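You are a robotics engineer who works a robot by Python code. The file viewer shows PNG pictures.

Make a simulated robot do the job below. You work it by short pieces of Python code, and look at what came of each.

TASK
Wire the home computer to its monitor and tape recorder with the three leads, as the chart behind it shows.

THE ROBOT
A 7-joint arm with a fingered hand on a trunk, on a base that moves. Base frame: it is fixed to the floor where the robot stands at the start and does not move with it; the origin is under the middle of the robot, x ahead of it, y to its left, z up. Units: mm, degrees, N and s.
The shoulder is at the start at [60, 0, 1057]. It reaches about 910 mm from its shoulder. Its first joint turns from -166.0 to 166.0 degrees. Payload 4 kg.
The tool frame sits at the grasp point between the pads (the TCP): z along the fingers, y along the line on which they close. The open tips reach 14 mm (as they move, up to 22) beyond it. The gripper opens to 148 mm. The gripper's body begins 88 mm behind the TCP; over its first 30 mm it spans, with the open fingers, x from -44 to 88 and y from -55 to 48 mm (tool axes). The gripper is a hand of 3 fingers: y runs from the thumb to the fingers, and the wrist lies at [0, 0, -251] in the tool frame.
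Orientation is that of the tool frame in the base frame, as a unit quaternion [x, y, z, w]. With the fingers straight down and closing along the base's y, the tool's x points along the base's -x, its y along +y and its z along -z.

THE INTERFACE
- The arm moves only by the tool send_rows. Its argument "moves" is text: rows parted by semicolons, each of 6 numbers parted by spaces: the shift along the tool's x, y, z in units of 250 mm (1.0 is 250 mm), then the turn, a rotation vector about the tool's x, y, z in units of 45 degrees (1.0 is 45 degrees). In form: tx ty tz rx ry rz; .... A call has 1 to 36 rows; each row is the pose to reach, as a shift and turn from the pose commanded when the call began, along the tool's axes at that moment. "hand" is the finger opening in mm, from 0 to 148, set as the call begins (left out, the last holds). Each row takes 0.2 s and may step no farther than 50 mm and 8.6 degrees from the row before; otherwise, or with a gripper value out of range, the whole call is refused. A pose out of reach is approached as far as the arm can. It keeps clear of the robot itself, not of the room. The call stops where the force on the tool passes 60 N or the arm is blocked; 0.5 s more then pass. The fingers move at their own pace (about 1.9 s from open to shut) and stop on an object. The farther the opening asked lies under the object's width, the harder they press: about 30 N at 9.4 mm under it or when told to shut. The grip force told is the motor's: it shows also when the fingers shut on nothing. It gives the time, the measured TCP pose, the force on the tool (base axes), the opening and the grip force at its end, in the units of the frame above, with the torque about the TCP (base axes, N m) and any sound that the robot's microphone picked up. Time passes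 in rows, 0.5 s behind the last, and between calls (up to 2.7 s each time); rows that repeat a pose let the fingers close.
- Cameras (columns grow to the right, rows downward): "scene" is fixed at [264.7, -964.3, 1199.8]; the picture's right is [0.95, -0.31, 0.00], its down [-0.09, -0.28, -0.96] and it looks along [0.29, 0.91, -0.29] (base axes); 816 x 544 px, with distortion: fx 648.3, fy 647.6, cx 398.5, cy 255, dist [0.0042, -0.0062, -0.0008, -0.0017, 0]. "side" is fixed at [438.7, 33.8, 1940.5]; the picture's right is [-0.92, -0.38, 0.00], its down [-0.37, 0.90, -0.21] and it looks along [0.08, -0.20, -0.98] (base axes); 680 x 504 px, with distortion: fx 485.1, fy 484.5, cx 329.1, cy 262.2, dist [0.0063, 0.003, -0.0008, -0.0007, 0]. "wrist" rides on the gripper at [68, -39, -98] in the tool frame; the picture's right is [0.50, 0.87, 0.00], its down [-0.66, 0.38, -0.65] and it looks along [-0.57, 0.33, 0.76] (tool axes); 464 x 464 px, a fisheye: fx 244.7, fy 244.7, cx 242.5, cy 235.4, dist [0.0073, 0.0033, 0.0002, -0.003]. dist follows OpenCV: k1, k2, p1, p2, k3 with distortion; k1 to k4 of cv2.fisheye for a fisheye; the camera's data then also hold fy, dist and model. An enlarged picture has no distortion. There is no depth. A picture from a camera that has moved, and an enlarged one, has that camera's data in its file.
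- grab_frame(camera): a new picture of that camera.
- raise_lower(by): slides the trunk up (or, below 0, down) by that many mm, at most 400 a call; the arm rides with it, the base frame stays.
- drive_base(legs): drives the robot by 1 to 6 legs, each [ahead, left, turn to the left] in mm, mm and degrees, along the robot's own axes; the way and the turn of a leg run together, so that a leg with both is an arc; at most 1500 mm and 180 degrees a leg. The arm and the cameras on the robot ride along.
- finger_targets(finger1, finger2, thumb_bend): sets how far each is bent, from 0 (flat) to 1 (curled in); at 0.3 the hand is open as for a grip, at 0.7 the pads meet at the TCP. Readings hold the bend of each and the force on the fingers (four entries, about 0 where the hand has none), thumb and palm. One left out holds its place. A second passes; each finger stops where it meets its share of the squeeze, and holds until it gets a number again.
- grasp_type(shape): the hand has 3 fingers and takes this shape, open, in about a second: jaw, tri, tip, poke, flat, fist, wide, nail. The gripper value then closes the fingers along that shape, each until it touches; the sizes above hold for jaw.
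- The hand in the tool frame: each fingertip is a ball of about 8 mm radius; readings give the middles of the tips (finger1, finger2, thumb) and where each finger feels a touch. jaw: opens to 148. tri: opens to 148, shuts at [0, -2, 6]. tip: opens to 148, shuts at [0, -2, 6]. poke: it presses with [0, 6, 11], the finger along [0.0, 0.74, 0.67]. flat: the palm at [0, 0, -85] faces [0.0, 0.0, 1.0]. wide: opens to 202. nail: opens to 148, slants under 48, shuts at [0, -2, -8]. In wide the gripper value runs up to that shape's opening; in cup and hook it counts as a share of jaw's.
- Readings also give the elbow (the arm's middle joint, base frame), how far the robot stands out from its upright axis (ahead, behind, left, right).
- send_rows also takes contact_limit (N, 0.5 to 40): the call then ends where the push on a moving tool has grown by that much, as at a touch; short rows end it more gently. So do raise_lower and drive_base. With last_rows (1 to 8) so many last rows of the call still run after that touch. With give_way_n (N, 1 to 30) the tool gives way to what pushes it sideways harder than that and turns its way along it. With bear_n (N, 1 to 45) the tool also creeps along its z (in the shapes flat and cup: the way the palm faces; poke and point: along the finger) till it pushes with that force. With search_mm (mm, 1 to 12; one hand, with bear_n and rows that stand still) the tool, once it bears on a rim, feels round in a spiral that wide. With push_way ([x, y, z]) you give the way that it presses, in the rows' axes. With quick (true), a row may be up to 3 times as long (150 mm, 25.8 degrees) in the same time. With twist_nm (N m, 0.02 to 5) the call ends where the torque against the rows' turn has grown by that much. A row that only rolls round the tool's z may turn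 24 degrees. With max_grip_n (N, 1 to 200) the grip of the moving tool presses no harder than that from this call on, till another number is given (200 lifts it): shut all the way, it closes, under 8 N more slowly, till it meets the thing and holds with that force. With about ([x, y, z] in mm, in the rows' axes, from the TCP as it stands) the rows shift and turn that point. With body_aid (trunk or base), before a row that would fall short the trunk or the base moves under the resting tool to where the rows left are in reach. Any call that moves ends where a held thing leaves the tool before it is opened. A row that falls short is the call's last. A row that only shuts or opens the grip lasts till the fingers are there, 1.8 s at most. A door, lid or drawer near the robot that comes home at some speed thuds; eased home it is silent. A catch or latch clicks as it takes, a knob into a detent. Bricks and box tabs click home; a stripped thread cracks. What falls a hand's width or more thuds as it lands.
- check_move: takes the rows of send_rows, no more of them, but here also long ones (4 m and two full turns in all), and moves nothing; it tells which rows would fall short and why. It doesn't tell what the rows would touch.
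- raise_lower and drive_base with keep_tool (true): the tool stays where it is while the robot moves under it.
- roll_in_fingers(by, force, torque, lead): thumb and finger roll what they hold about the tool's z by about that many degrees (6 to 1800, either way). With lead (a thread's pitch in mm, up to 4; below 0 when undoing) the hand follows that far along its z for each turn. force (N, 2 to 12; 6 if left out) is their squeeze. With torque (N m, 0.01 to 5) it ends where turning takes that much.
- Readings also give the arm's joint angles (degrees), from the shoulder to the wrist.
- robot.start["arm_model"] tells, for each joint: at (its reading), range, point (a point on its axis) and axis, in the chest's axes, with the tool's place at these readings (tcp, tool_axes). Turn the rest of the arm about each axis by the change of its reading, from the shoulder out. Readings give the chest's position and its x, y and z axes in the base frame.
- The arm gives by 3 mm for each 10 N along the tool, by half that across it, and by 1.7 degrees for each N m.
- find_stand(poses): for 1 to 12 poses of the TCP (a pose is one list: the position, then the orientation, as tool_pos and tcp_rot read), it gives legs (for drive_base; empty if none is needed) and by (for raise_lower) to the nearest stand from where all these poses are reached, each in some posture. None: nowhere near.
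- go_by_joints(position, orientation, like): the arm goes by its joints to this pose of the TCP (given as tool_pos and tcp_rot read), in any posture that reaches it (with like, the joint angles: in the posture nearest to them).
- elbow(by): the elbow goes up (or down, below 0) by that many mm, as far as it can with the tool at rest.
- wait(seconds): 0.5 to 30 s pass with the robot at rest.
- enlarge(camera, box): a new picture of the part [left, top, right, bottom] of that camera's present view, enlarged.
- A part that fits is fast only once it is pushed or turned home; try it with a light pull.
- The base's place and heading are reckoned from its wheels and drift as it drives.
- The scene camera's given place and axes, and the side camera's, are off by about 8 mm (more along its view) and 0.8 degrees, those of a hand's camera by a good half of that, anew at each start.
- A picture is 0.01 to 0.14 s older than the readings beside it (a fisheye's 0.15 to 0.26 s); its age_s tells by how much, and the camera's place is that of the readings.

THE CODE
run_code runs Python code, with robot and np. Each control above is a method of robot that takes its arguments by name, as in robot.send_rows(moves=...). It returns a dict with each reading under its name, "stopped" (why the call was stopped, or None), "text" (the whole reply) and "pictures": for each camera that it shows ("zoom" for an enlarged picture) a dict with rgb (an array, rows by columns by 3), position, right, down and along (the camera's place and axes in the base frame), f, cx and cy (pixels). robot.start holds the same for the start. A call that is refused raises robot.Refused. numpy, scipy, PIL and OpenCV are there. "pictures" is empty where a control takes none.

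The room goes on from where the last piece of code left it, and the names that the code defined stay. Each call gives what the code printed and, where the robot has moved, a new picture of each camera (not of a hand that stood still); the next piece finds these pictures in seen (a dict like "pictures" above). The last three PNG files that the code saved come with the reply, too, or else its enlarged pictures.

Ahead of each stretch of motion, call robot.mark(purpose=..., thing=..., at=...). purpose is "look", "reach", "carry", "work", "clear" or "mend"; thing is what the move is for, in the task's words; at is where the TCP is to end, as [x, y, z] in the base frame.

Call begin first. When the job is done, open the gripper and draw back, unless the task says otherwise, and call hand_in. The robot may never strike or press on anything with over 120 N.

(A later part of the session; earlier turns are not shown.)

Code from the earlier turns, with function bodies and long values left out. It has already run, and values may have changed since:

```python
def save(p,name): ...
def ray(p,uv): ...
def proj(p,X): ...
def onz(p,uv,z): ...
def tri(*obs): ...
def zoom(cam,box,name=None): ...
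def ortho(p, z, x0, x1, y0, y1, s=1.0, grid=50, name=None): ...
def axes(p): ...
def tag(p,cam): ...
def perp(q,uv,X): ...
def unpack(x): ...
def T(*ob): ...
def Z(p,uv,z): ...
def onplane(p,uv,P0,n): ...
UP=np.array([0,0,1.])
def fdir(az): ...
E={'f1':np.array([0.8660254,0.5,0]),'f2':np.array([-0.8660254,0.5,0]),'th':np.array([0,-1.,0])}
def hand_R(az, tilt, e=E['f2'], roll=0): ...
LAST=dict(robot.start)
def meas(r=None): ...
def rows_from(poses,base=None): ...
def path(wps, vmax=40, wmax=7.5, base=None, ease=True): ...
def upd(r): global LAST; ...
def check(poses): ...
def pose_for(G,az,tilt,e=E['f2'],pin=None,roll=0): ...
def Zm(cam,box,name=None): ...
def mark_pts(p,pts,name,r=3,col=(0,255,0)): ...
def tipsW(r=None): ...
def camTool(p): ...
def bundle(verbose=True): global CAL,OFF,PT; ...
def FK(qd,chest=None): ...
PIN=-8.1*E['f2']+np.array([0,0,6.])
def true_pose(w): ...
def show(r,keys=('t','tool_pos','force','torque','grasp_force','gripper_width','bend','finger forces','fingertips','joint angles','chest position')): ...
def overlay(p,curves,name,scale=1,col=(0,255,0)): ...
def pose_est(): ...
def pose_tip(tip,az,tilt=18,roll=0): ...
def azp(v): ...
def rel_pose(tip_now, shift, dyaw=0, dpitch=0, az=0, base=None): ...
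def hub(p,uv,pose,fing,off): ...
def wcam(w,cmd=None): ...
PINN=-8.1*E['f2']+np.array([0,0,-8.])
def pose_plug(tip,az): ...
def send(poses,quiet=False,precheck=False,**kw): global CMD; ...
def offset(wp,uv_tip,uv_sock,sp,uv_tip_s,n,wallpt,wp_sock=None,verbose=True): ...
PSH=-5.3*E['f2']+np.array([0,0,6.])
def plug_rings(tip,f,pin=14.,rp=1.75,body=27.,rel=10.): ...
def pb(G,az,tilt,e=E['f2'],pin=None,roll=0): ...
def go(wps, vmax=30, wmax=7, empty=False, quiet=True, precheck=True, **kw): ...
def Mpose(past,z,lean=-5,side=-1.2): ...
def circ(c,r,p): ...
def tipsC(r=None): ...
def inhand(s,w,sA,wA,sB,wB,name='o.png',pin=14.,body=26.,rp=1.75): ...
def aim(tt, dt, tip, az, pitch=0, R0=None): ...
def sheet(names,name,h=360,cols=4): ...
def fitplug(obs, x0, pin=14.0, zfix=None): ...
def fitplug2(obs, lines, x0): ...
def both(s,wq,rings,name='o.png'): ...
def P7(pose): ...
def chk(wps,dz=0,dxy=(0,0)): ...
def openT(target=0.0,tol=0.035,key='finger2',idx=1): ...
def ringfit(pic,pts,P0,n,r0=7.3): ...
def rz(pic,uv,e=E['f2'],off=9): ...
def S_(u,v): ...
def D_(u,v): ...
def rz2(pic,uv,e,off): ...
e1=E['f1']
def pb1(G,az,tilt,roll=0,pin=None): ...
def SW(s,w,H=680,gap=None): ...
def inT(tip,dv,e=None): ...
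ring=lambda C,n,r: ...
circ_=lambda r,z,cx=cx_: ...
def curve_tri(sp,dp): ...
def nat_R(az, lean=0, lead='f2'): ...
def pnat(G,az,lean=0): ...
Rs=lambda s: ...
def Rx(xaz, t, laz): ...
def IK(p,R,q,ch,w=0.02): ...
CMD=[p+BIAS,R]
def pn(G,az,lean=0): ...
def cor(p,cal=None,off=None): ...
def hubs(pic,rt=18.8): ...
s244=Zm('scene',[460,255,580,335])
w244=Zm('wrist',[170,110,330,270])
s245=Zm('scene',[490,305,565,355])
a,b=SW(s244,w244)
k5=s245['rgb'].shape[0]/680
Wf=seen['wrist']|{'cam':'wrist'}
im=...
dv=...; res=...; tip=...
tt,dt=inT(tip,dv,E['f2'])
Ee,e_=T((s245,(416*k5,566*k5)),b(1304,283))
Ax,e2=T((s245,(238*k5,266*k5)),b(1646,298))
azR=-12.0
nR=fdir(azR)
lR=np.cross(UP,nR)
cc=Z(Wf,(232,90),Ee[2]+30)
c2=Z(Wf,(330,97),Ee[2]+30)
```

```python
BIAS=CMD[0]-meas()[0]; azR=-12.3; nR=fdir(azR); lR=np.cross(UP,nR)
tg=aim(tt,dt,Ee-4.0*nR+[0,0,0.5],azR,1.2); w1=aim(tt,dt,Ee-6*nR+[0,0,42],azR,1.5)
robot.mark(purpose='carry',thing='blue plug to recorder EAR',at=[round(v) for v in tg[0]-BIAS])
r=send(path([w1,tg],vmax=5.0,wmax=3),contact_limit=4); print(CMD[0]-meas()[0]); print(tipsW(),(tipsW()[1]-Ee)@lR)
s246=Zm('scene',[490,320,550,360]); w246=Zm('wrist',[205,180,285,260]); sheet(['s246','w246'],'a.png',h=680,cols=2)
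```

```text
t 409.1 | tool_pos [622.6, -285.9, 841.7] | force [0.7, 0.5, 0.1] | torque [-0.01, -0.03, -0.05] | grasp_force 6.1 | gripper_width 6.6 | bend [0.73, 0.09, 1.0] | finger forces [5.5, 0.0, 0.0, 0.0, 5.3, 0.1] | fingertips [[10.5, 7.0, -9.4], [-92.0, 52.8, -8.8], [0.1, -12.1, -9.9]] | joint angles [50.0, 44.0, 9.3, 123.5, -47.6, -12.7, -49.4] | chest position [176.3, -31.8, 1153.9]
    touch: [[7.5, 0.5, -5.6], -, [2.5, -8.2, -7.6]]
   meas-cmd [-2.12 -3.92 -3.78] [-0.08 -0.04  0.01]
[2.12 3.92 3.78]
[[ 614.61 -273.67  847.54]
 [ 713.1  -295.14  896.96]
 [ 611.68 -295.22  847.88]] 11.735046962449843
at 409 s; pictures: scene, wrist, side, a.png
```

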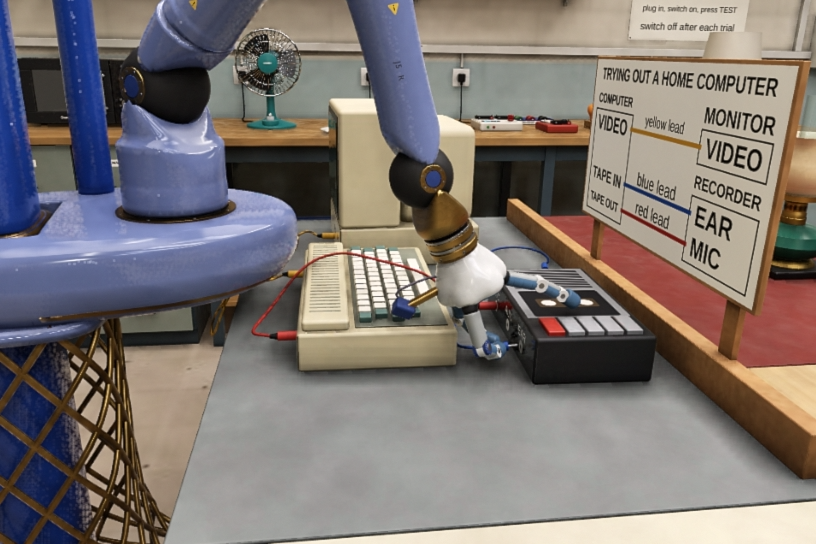

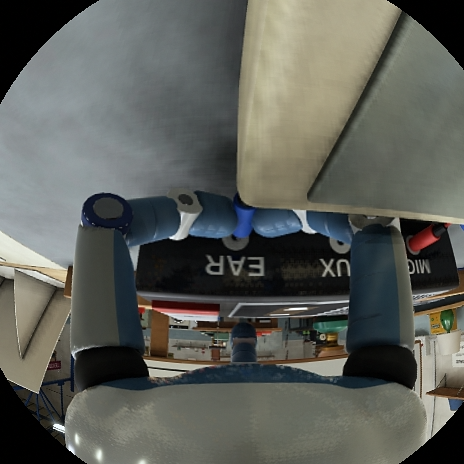

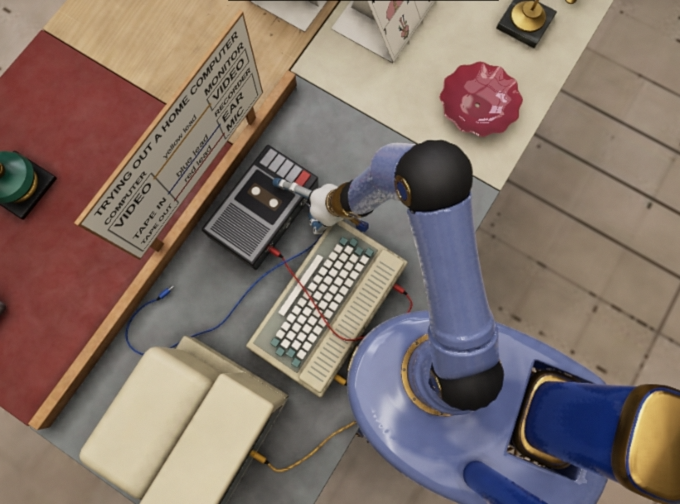

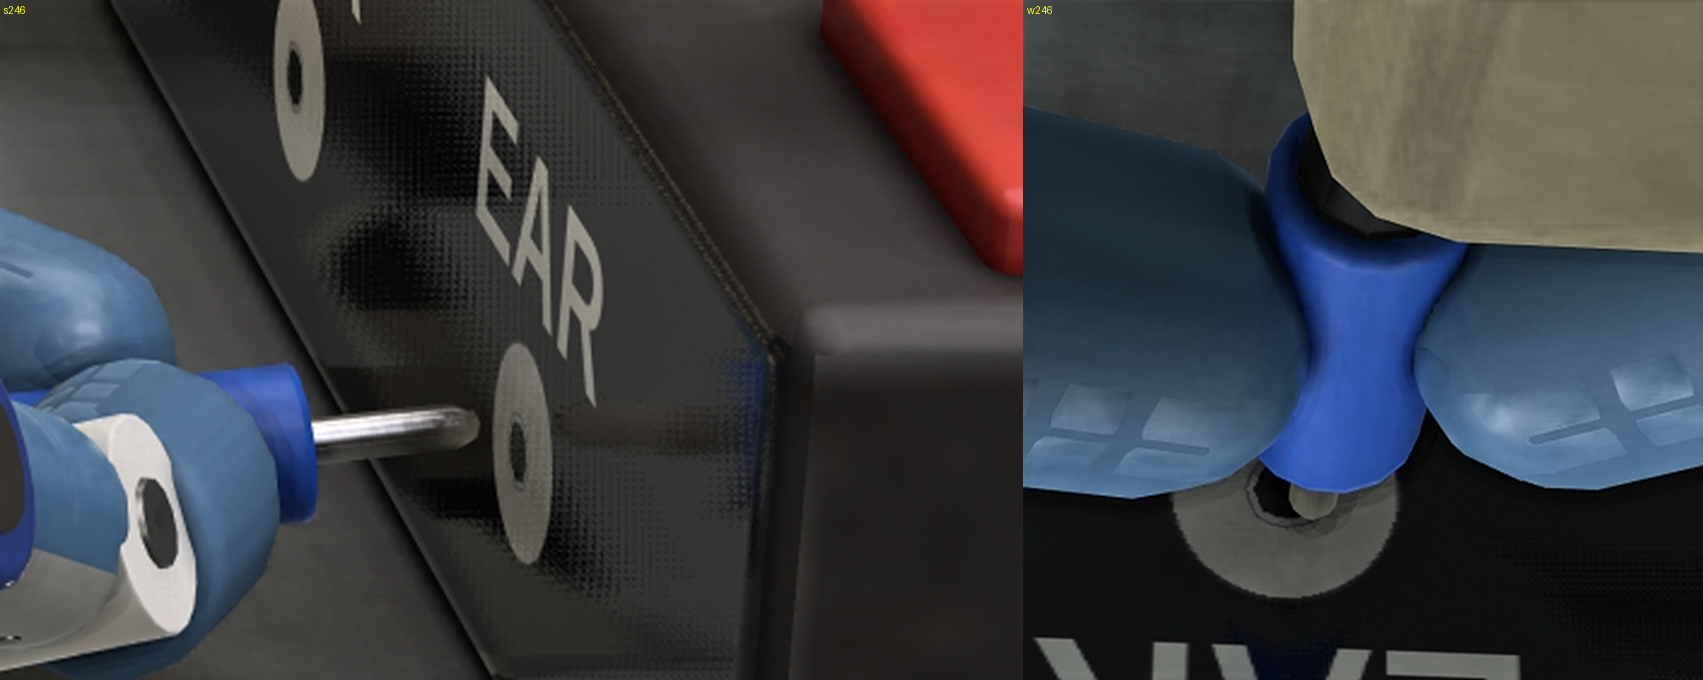

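```python
a,b=SW(s246,w246)
tip,dv,res=fitplug2([a(479,424)+(0,),b(1311,503)+(0,),a(300,443)+(14,)],[b(1343,420)+(1,),b(1368,190)+(0.5,)],[642,-291,844,-12,1]); print(tip,azp(dv),res)
E2,e_=T(a(522,453),b(1285,487)); print(E2,e_)
print((E2-tip)@nR,(E2-tip)@lR,(E2-tip)[2])
both(s246,w246,plug_rings(tip,dv,body=26.5)+ring(E2,nR,7.8)+ring(E2,nR,1.9),'o.png')
```

```text
[ 643.98 -290.47  845.1 ] (np.float64(-11.37), np.float64(2.75)) [ 0.  -0.2 -0.3  0.2  0.4  0.4 -0.2  0.1  0.   0.5 -0.3]
[ 646.1 -292.9  843.2] [0.7 0.7]
2.59134647267563 -1.9170746859040582 -1.904804259763523
at 409 s; pictures: o.png
```

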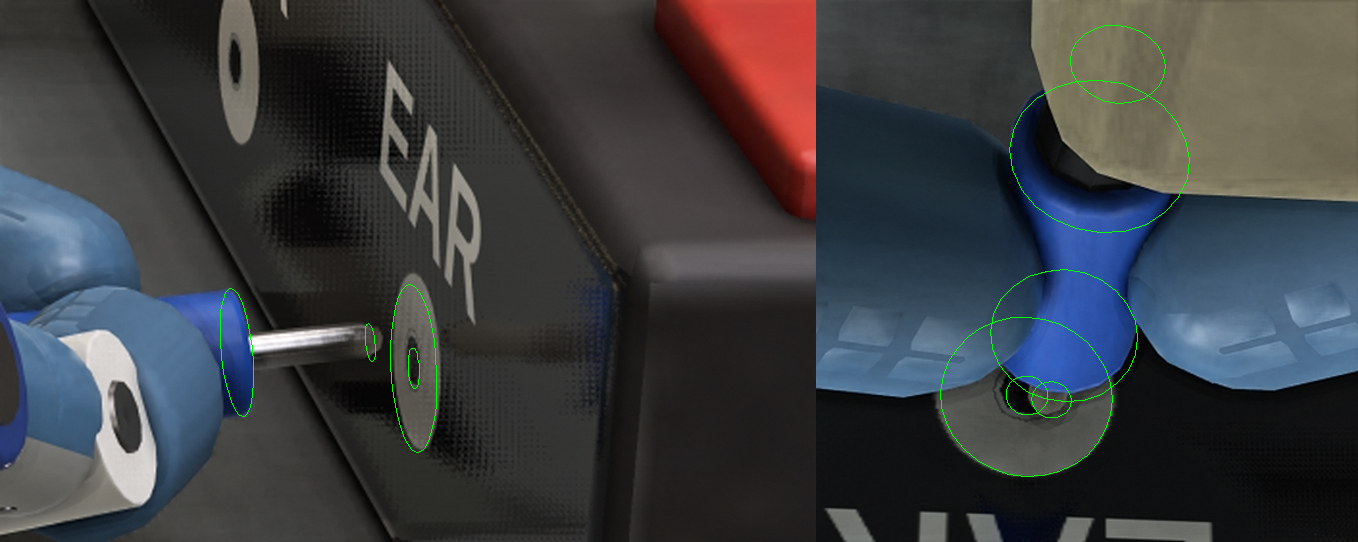

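```python
robot.mark(purpose='work',thing='blue plug into recorder EAR',at=[634,-290,840])
p0,R0=CMD[0].copy(),CMD[1].copy(); q=p0-1.9*lR-[0,0,1.7]
r=send([(q,R0),(q+0.6*nR,R0)]+[(q+s*nR+[0,0,0.02*s],R0) for s in np.arange(1.8,14.5,1.4)],contact_limit=3.5); print((CMD[0]-q)@nR)
s247=Zm('scene',[490,320,550,360]); w247=Zm('wrist',[205,180,285,260]); sheet(['s247','w247'],'a.png',h=680,cols=2)
```

```text
t 411.6 | tool_pos [630.3, -288.7, 841.1] | force [-1.6, -0.4, 0.2] | torque [0.01, 0.01, -0.01] | grasp_force 5.5 | gripper_width 6.6 | bend [0.73, 0.09, 1.0] | finger forces [5.8, 0.0, 0.0, 0.0, 5.5, 0.0] | fingertips [[10.6, 5.9, -7.8], [-92.0, 52.8, -8.8], [-0.3, -12.9, -10.4]] | joint angles [50.4, 44.9, 10.1, 121.9, -48.2, -11.6, -48.9] | chest position [176.2, -31.8, 1153.9]
    touch: [[8.4, 0.3, -6.0], -, [3.2, -8.1, -6.5]]
    stopped in row 10: the force on the tool changed by as much as was asked; the commanded pose now lies on the row's line, as far along as the tool got
   meas-cmd [-3.63 -2.77 -2.87] [-0.08 -0.04  0.01]
9.846165213160614
at 412 s; pictures: scene, wrist, side, a.png
```

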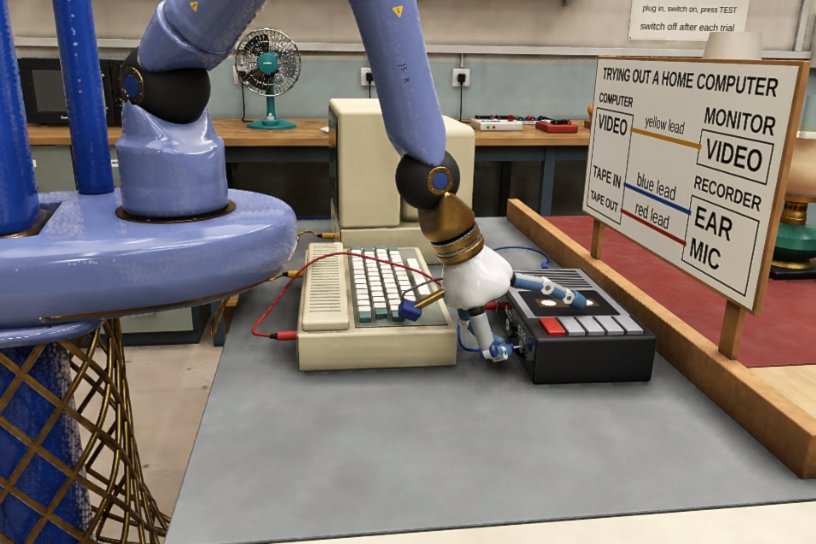

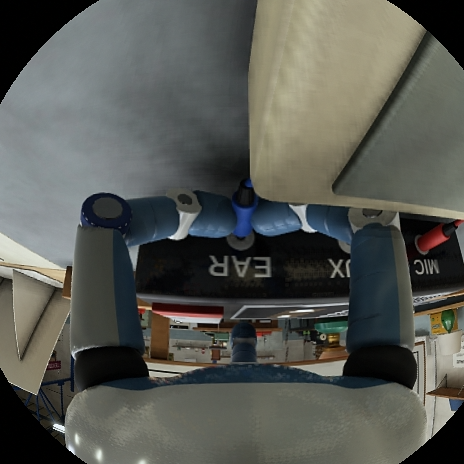

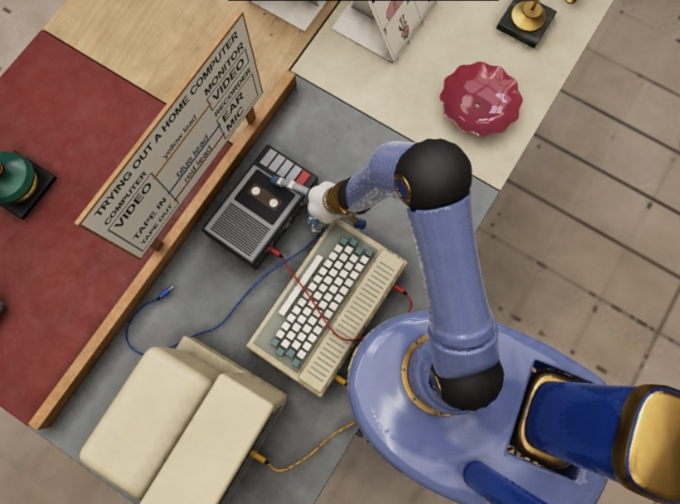

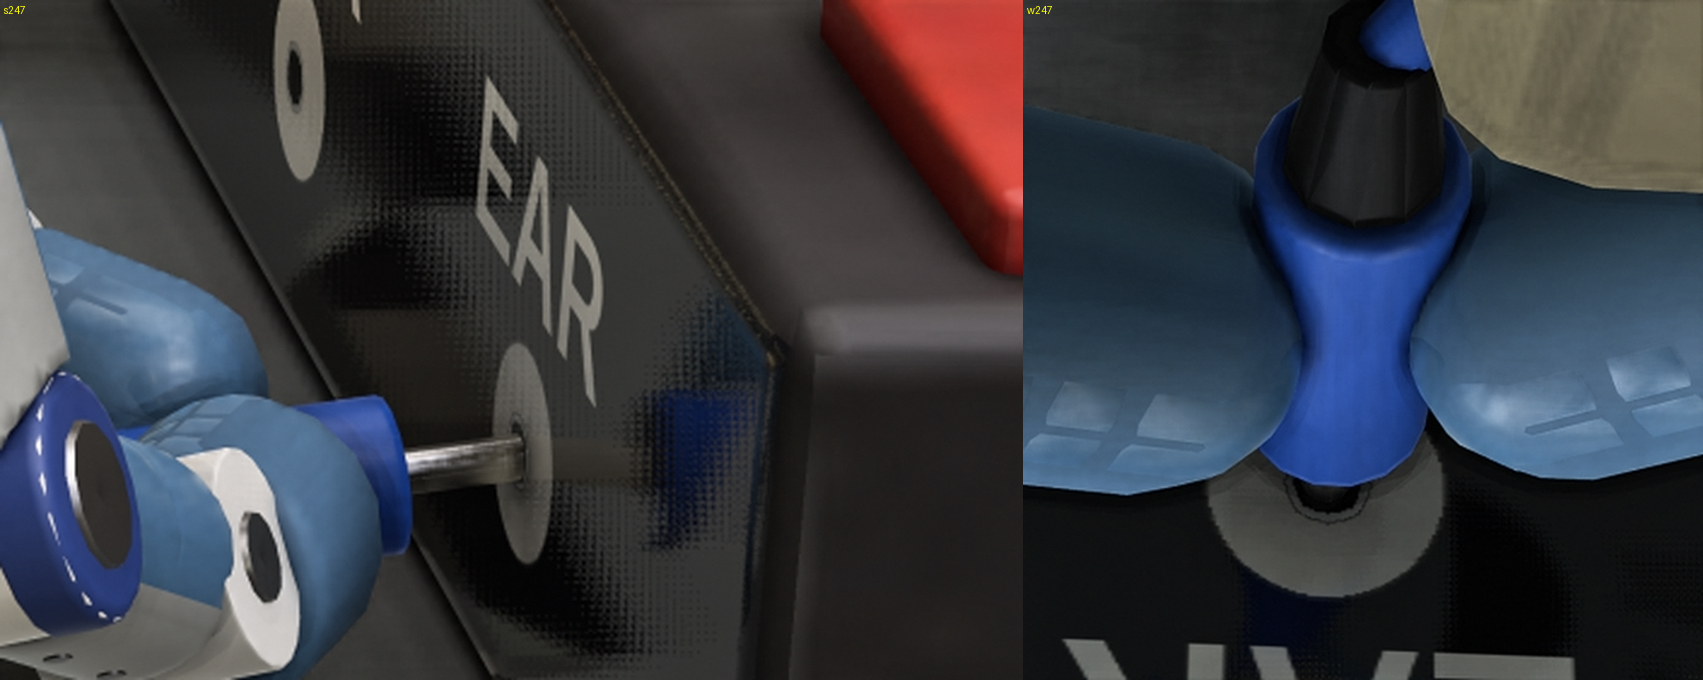

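```python
print(PINN,PSH,PIN,E, e1)
show(LAST)
pic=robot.grab_frame(camera='scene'); 
def box_at(cam,X,half):
    p=robot.grab_frame(camera=cam)['pictures'][cam]; p=tag(p,cam) 
    if cam=='wrist': p['tool']=meas()
    u,v=proj(cor(p),X)[0]; H,W=p['rgb'].shape[:2]
    u=min(max(u,half),W-half); v=min(max(v,half),H-half)
    return [int(u-half),int(v-half),int(u+half),int(v+half)]
bs=box_at('scene',E2-15*nR,45); bw=box_at('wrist',E2-10*nR,60); print(bs,bw)
s=Zm('scene',bs); w=Zm('wrist',bw)
sheet(['s','w'],'o.png',h=680)
```

```text
[ 7.01 -4.05 -8.  ] [ 4.59 -2.65  6.  ] [ 7.01 -4.05  6.  ] {'f1': array([0.87, 0.5 , 0.  ]), 'f2': array([-0.87,  0.5 ,  0.  ]), 'th': array([ 0., -1.,  0.])} [0.87 0.5  0.  ]
t 411.6 | tool_pos [630.3, -288.7, 841.1] | force [-1.6, -0.4, 0.2] | torque [0.01, 0.01, -0.01] | grasp_force 5.5 | gripper_width 6.6 | bend [0.73, 0.09, 1.0] | finger forces [5.8, 0.0, 0.0, 0.0, 5.5, 0.0] | fingertips [[10.6, 5.9, -7.8], [-92.0, 52.8, -8.8], [-0.3, -12.9, -10.4]] | joint angles [50.4, 44.9, 10.1, 121.9, -48.2, -11.6, -48.9] | chest position [176.2, -31.8, 1153.9]
    touch: [[8.4, 0.3, -6.0], -, [3.2, -8.1, -6.5]]
    stopped in row 10: the force on the tool changed by as much as was asked; the commanded pose now lies on the row's line, as far along as the tool got
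[463, 302, 553, 392] [180, 170, 300, 290]
at 412 s; pictures: o.png
```

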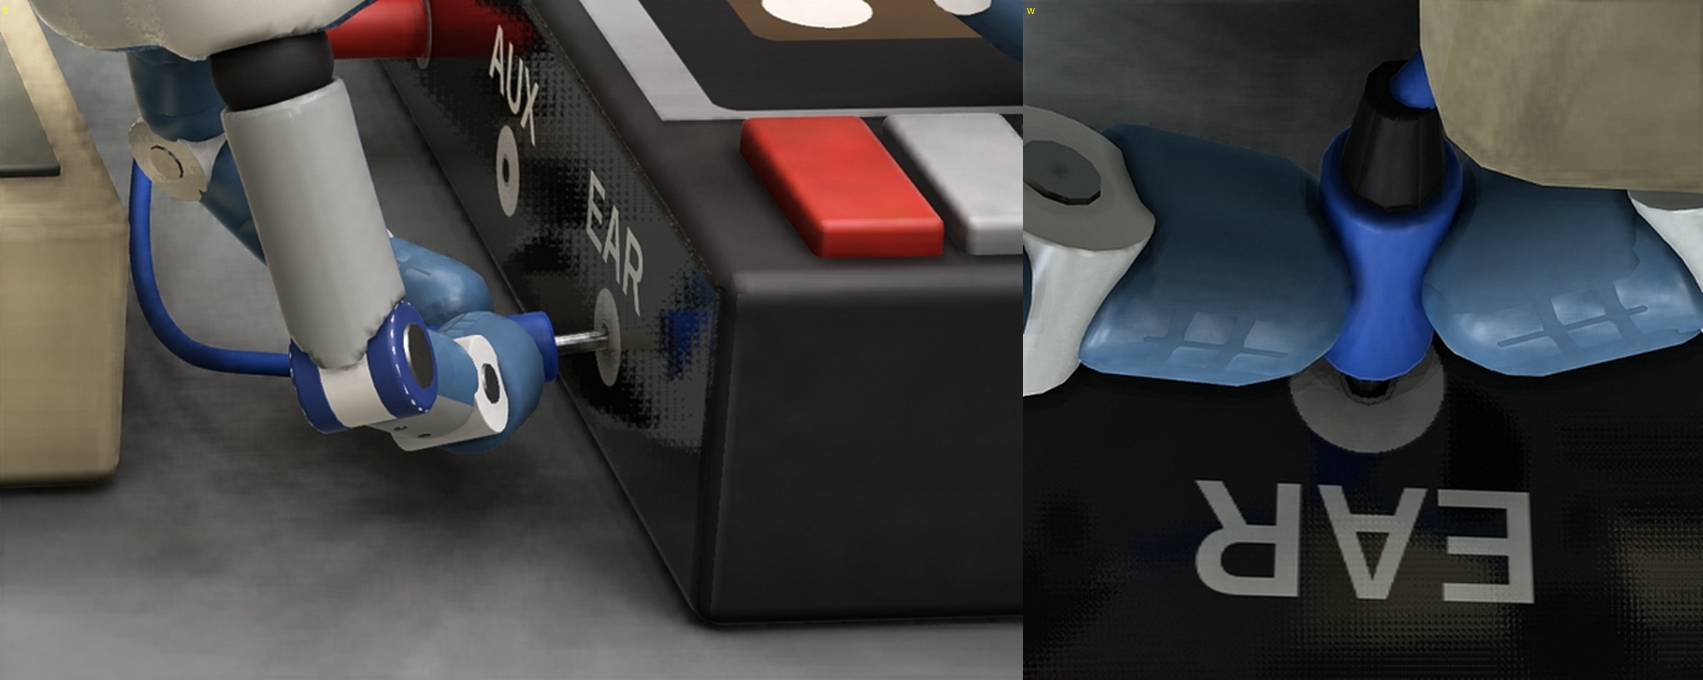

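```python
s0=tag(robot.grab_frame(camera='scene')['pictures']['scene'],'scene'); d0=tag(robot.grab_frame(camera='side')['pictures']['side'],'side')
sT=Zm('scene',[450,250,610,410]); dT=Zm('side',box_at('side',E2,70))
sheet(['s0','d0','sT','dT'],'o.png',h=600,cols=2)
p,R=meas(); print(p,R@tt+p,azp(R@dt),tipsW()); print((tipsW()-E2)@np.array([nR,lR,UP]).T)
print((R@tt+p-E2)@np.array([nR,lR,UP]).T)
```

```text
[ 630.3 -288.7  841.1] [ 651.28 -295.17  843.53] (np.float64(-12.28), np.float64(1.26)) [[ 622.36 -277.39  845.23]
 [ 720.8  -297.94  896.36]
 [ 619.01 -298.88  847.71]]
[[-26.5   10.09   2.03]
 [ 74.06  10.99  53.16]
 [-25.19 -11.61   4.51]]
[ 5.54 -1.12  0.33]
at 412 s; pictures: o.png
```

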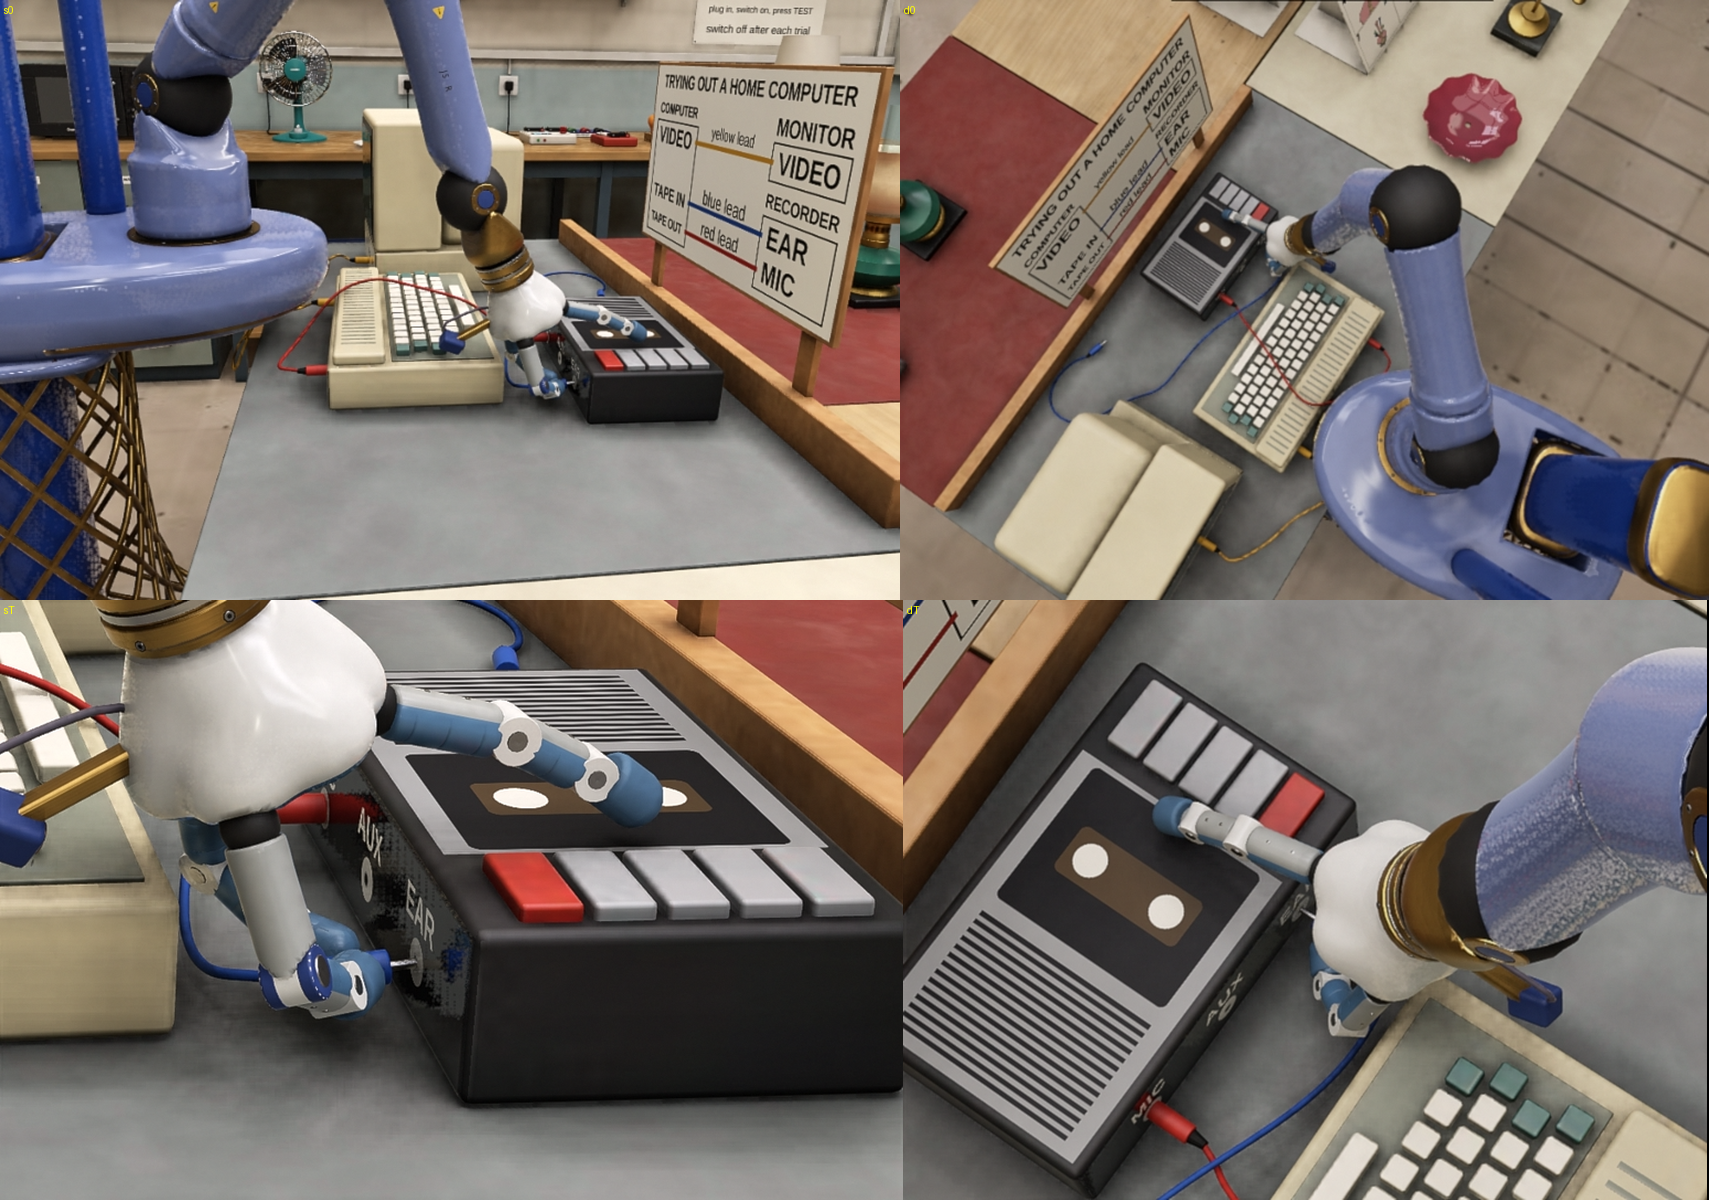

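```python
p0,R0=CMD[0].copy(),CMD[1].copy()
tgt=p0+5.5*nR+1.6*UP
robot.mark(purpose='work',thing='blue lead plug into recorder EAR',at=list(map(float,tgt-BIAS)))
ps=[(p0+0.1*nR+0.9*UP,R0),(p0+0.6*nR+1.5*UP,R0)]+[(p0+k*nR+1.6*UP,R0) for k in (1.5,2.5,3.5,4.5,5.5)]
r=send(ps,contact_limit=3.5); show(r)
s=Zm('scene',bs); w=Zm('wrist',bw)
sheet(['s','w'],'o.png',h=680)
```

```text
t 413.6 | tool_pos [632.3, -289.3, 841.7] | force [-1.5, 0.4, 0.6] | torque [0.02, 0.02, -0.04] | grasp_force 5.0 | gripper_width 7.1 | bend [0.73, 0.09, 1.0] | finger forces [5.6, 0.0, 0.0, 0.0, 5.4, 0.0] | fingertips [[10.6, 5.9, -7.8], [-92.0, 52.8, -8.8], [-0.3, -12.9, -10.4]] | joint angles [50.7, 44.9, 10.7, 121.4, -48.5, -10.9, -48.5] | chest position [176.3, -31.7, 1153.9]
    touch: [[9.1, 1.1, -5.7], -, [3.9, -8.2, -5.7]]
    stopped in row 7: the force on the tool changed by as much as was asked; the commanded pose now lies on the row's line, as far along as the tool got
   meas-cmd [-3.65 -2.93 -3.87] [-0.08 -0.04  0.01]
t 413.6 | tool_pos [632.3, -289.3, 841.7] | force [-1.5, 0.4, 0.6] | torque [0.02, 0.02, -0.04] | grasp_force 5.0 | gripper_width 7.1 | bend [0.73, 0.09, 1.0] | finger forces [5.6, 0.0, 0.0, 0.0, 5.4, 0.0] | fingertips [[10.6, 5.9, -7.8], [-92.0, 52.8, -8.8], [-0.3, -12.9, -10.4]] | joint angles [50.7, 44.9, 10.7, 121.4, -48.5, -10.9, -48.5] | chest position [176.3, -31.7, 1153.9]
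    touch: [[9.1, 1.1, -5.7], -, [3.9, -8.2, -5.7]]
    stopped in row 7: the force on the tool changed by as much as was asked; the commanded pose now lies on the row's line, as far along as the tool got
at 414 s; pictures: scene, wrist, side, o.png
```

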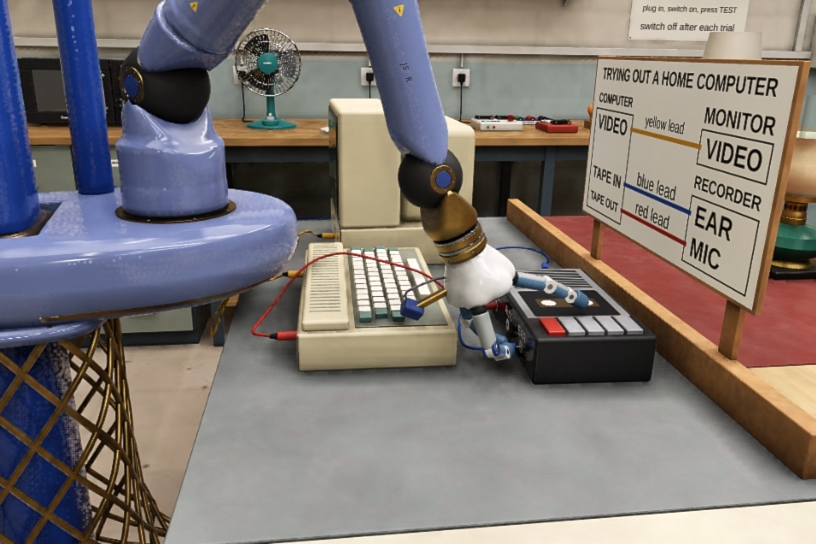

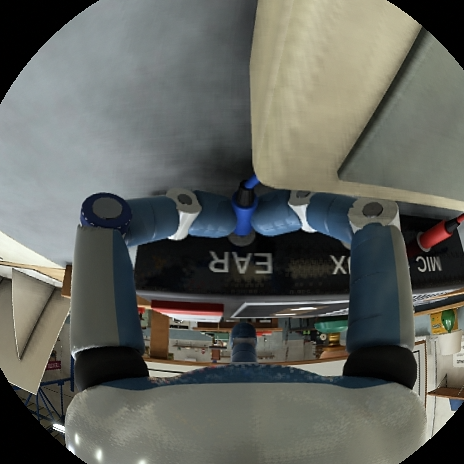

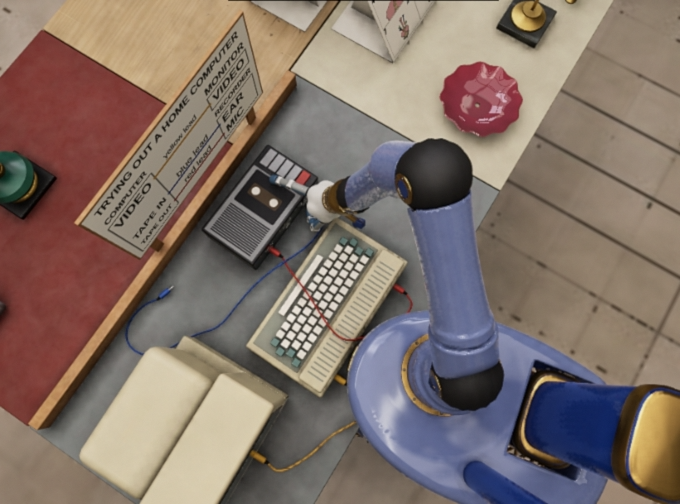

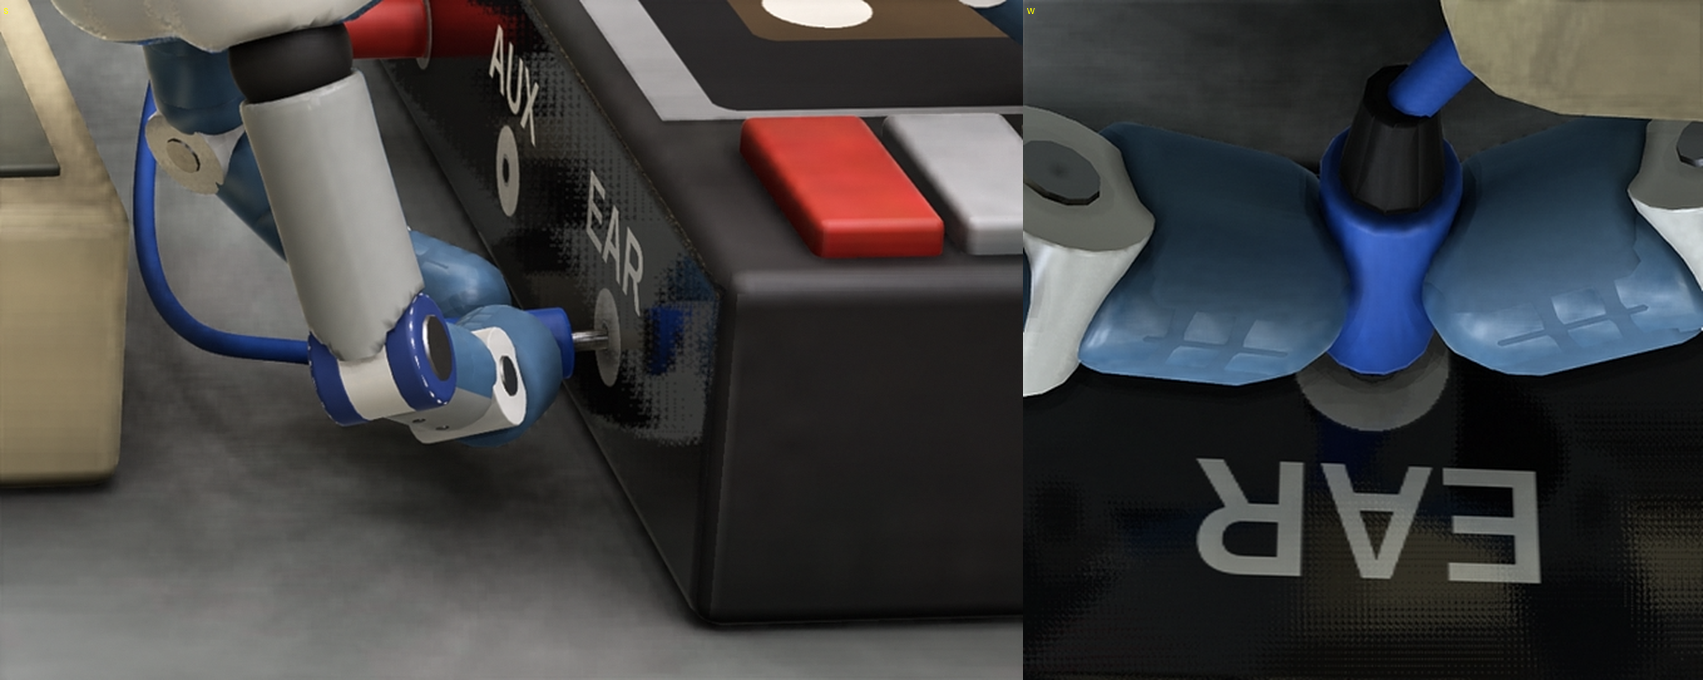

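```python
p0,R0=CMD[0].copy(),CMD[1].copy()
robot.mark(purpose='work',thing='blue lead plug into recorder EAR',at=list(map(float,p0+3.6*nR-BIAS)))
ps=[(p0+k*nR+0.1*k*UP+0.08*k*lR,R0) for k in (0.6,1.2,1.8,2.4,3.0,3.6)]
r=send(ps,contact_limit=3.8)
s=Zm('scene',bs); w=Zm('wrist',bw)
sheet(['s','w'],'o.png',h=680)
```

```text
t 415.2 | tool_pos [633.0, -289.1, 840.7] | force [-2.5, 0.2, -0.5] | torque [-0.01, 0.02, -0.02] | grasp_force 5.3 | gripper_width 7.1 | bend [0.73, 0.09, 1.0] | finger forces [6.0, 0.0, 0.1, 0.0, 5.6, 0.0] | fingertips [[10.6, 5.9, -7.8], [-92.0, 52.8, -8.8], [-0.3, -12.9, -10.4]] | joint angles [50.8, 45.0, 10.9, 121.2, -48.6, -10.8, -48.4] | chest position [176.2, -31.7, 1153.9]
    touch: [[10.3, 1.0, -6.7], -, [3.4, -7.8, -6.6]]
    stopped in row 5: the force on the tool changed by as much as was asked; the commanded pose now lies on the row's line, as far along as the tool got
   meas-cmd [-3.53 -2.65 -4.93] [-0.08 -0.04  0.01]
at 415 s; pictures: scene, wrist, side, o.png
```

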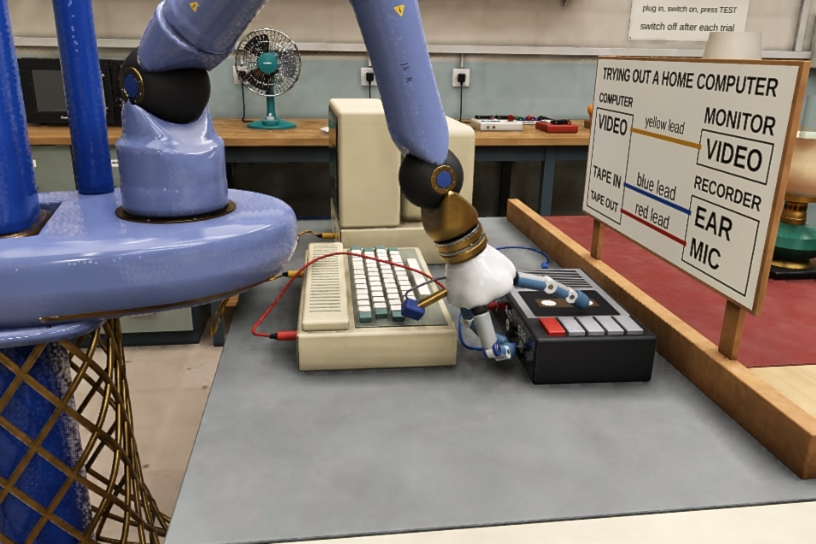

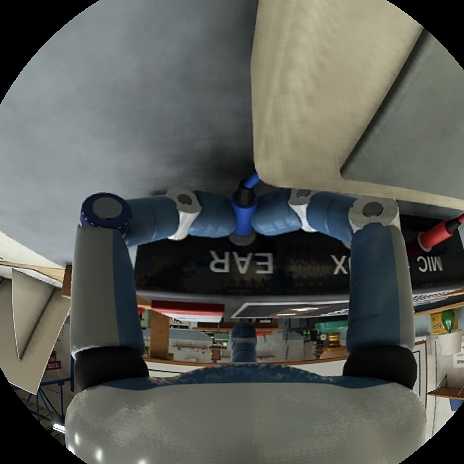

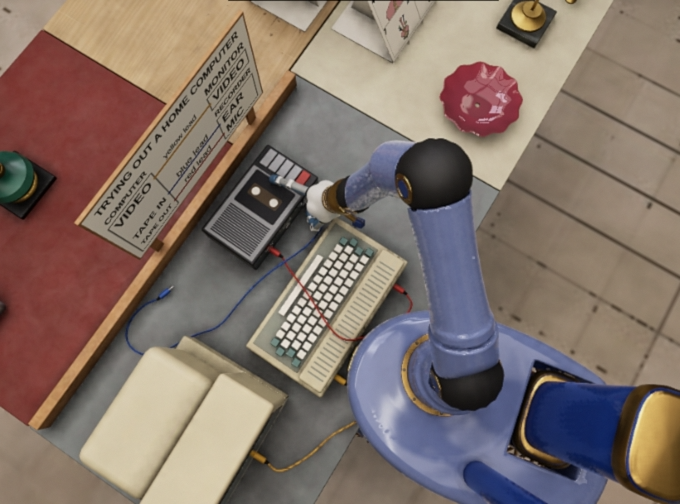

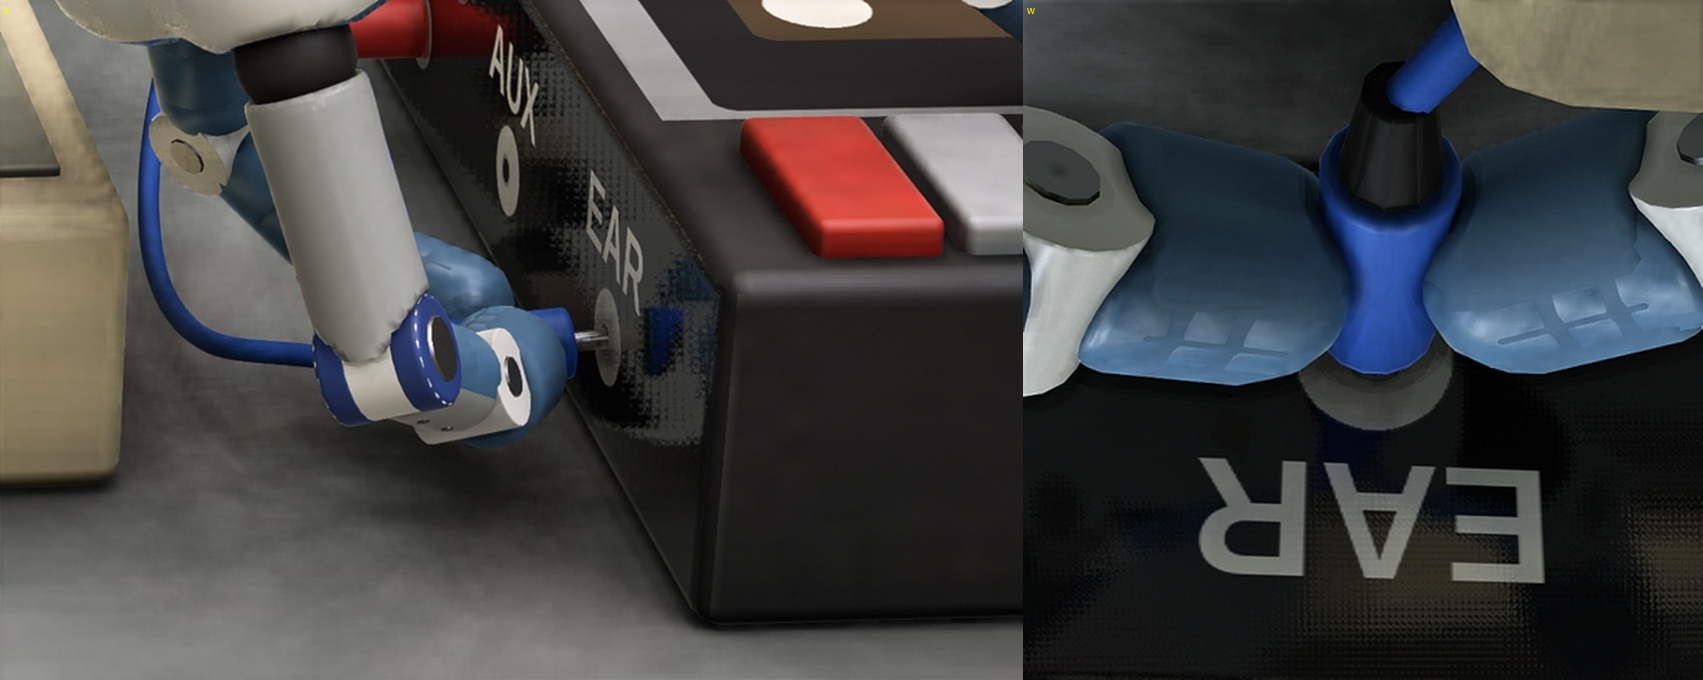

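```python
s=Zm('scene',[522,333,558,361])
f=lambda g:[ring(E2-g*nR,nR,6)[0]]
print(s['rgb'].shape)
a=overlay(s,ring(E2,nR,7.5)+ring(E2,nR,1.9)+f(5)+f(7),None); a.save('o.png')
print(proj(cor(s),[E2,E2-5*nR,E2-7*nR]))
```

```text
(542, 816, 3)
[[115.87 274.11]
 [ 58.29 275.45]
 [ 35.24 275.98]]
at 415 s; pictures: o.png
```

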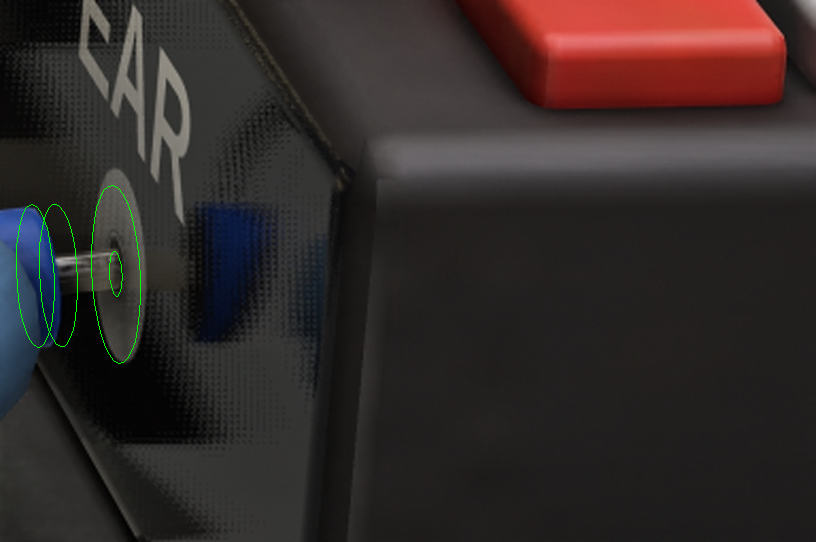

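```python
p0,R0=CMD[0].copy(),CMD[1].copy()
robot.mark(purpose='work',thing='blue lead plug into recorder EAR',at=list(map(float,p0+3*nR+2.2*UP-BIAS)))
ps=[(p0-0.2*nR+1.1*UP,R0),(p0-0.1*nR+2.2*UP,R0),(p0+0.3*nR+2.4*UP,R0)]+[(p0+k*nR+2.4*UP,R0) for k in (0.9,1.5,2.1,2.7,3.2)]
r=send(ps,contact_limit=3.2)
s=Zm('scene',[508,333,550,361]); w=Zm('wrist',bw)
a=overlay(s,ring(E2+0.7*UP+0.25*nR,nR,8)+ring(E2+0.7*UP+0.25*nR,nR,1.9)+[ring(E2+0.7*UP+0.25*nR-5*nR,nR,6)[0]],None); a.save('o2.png')
sheet(['s','w'],'o.png',h=680)
```

```text
t 416.9 | tool_pos [633.9, -290.5, 843.7] | force [-1.3, 0.8, 0.7] | torque [0.03, 0.01, 0.0] | grasp_force 5.7 | gripper_width 7.0 | bend [0.72, 0.09, 0.99] | finger forces [6.3, 0.0, 0.0, 0.0, 5.3, 0.1] | fingertips [[10.6, 5.9, -7.8], [-92.0, 52.8, -8.8], [-0.4, -12.8, -8.5]] | joint angles [51.2, 44.7, 11.4, 121.2, -48.9, -10.3, -48.2] | chest position [176.3, -31.7, 1153.9]
    touch: [[8.7, 0.7, -5.1], -, [3.1, -8.9, -4.9]]
    stopped in row 6: the force on the tool changed by as much as was asked; the commanded pose now lies on the row's line, as far along as the tool got
   meas-cmd [-3.83 -3.79 -4.33] [-0.08 -0.04  0.01]
at 417 s; pictures: scene, wrist, side, o2.png, o.png
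```

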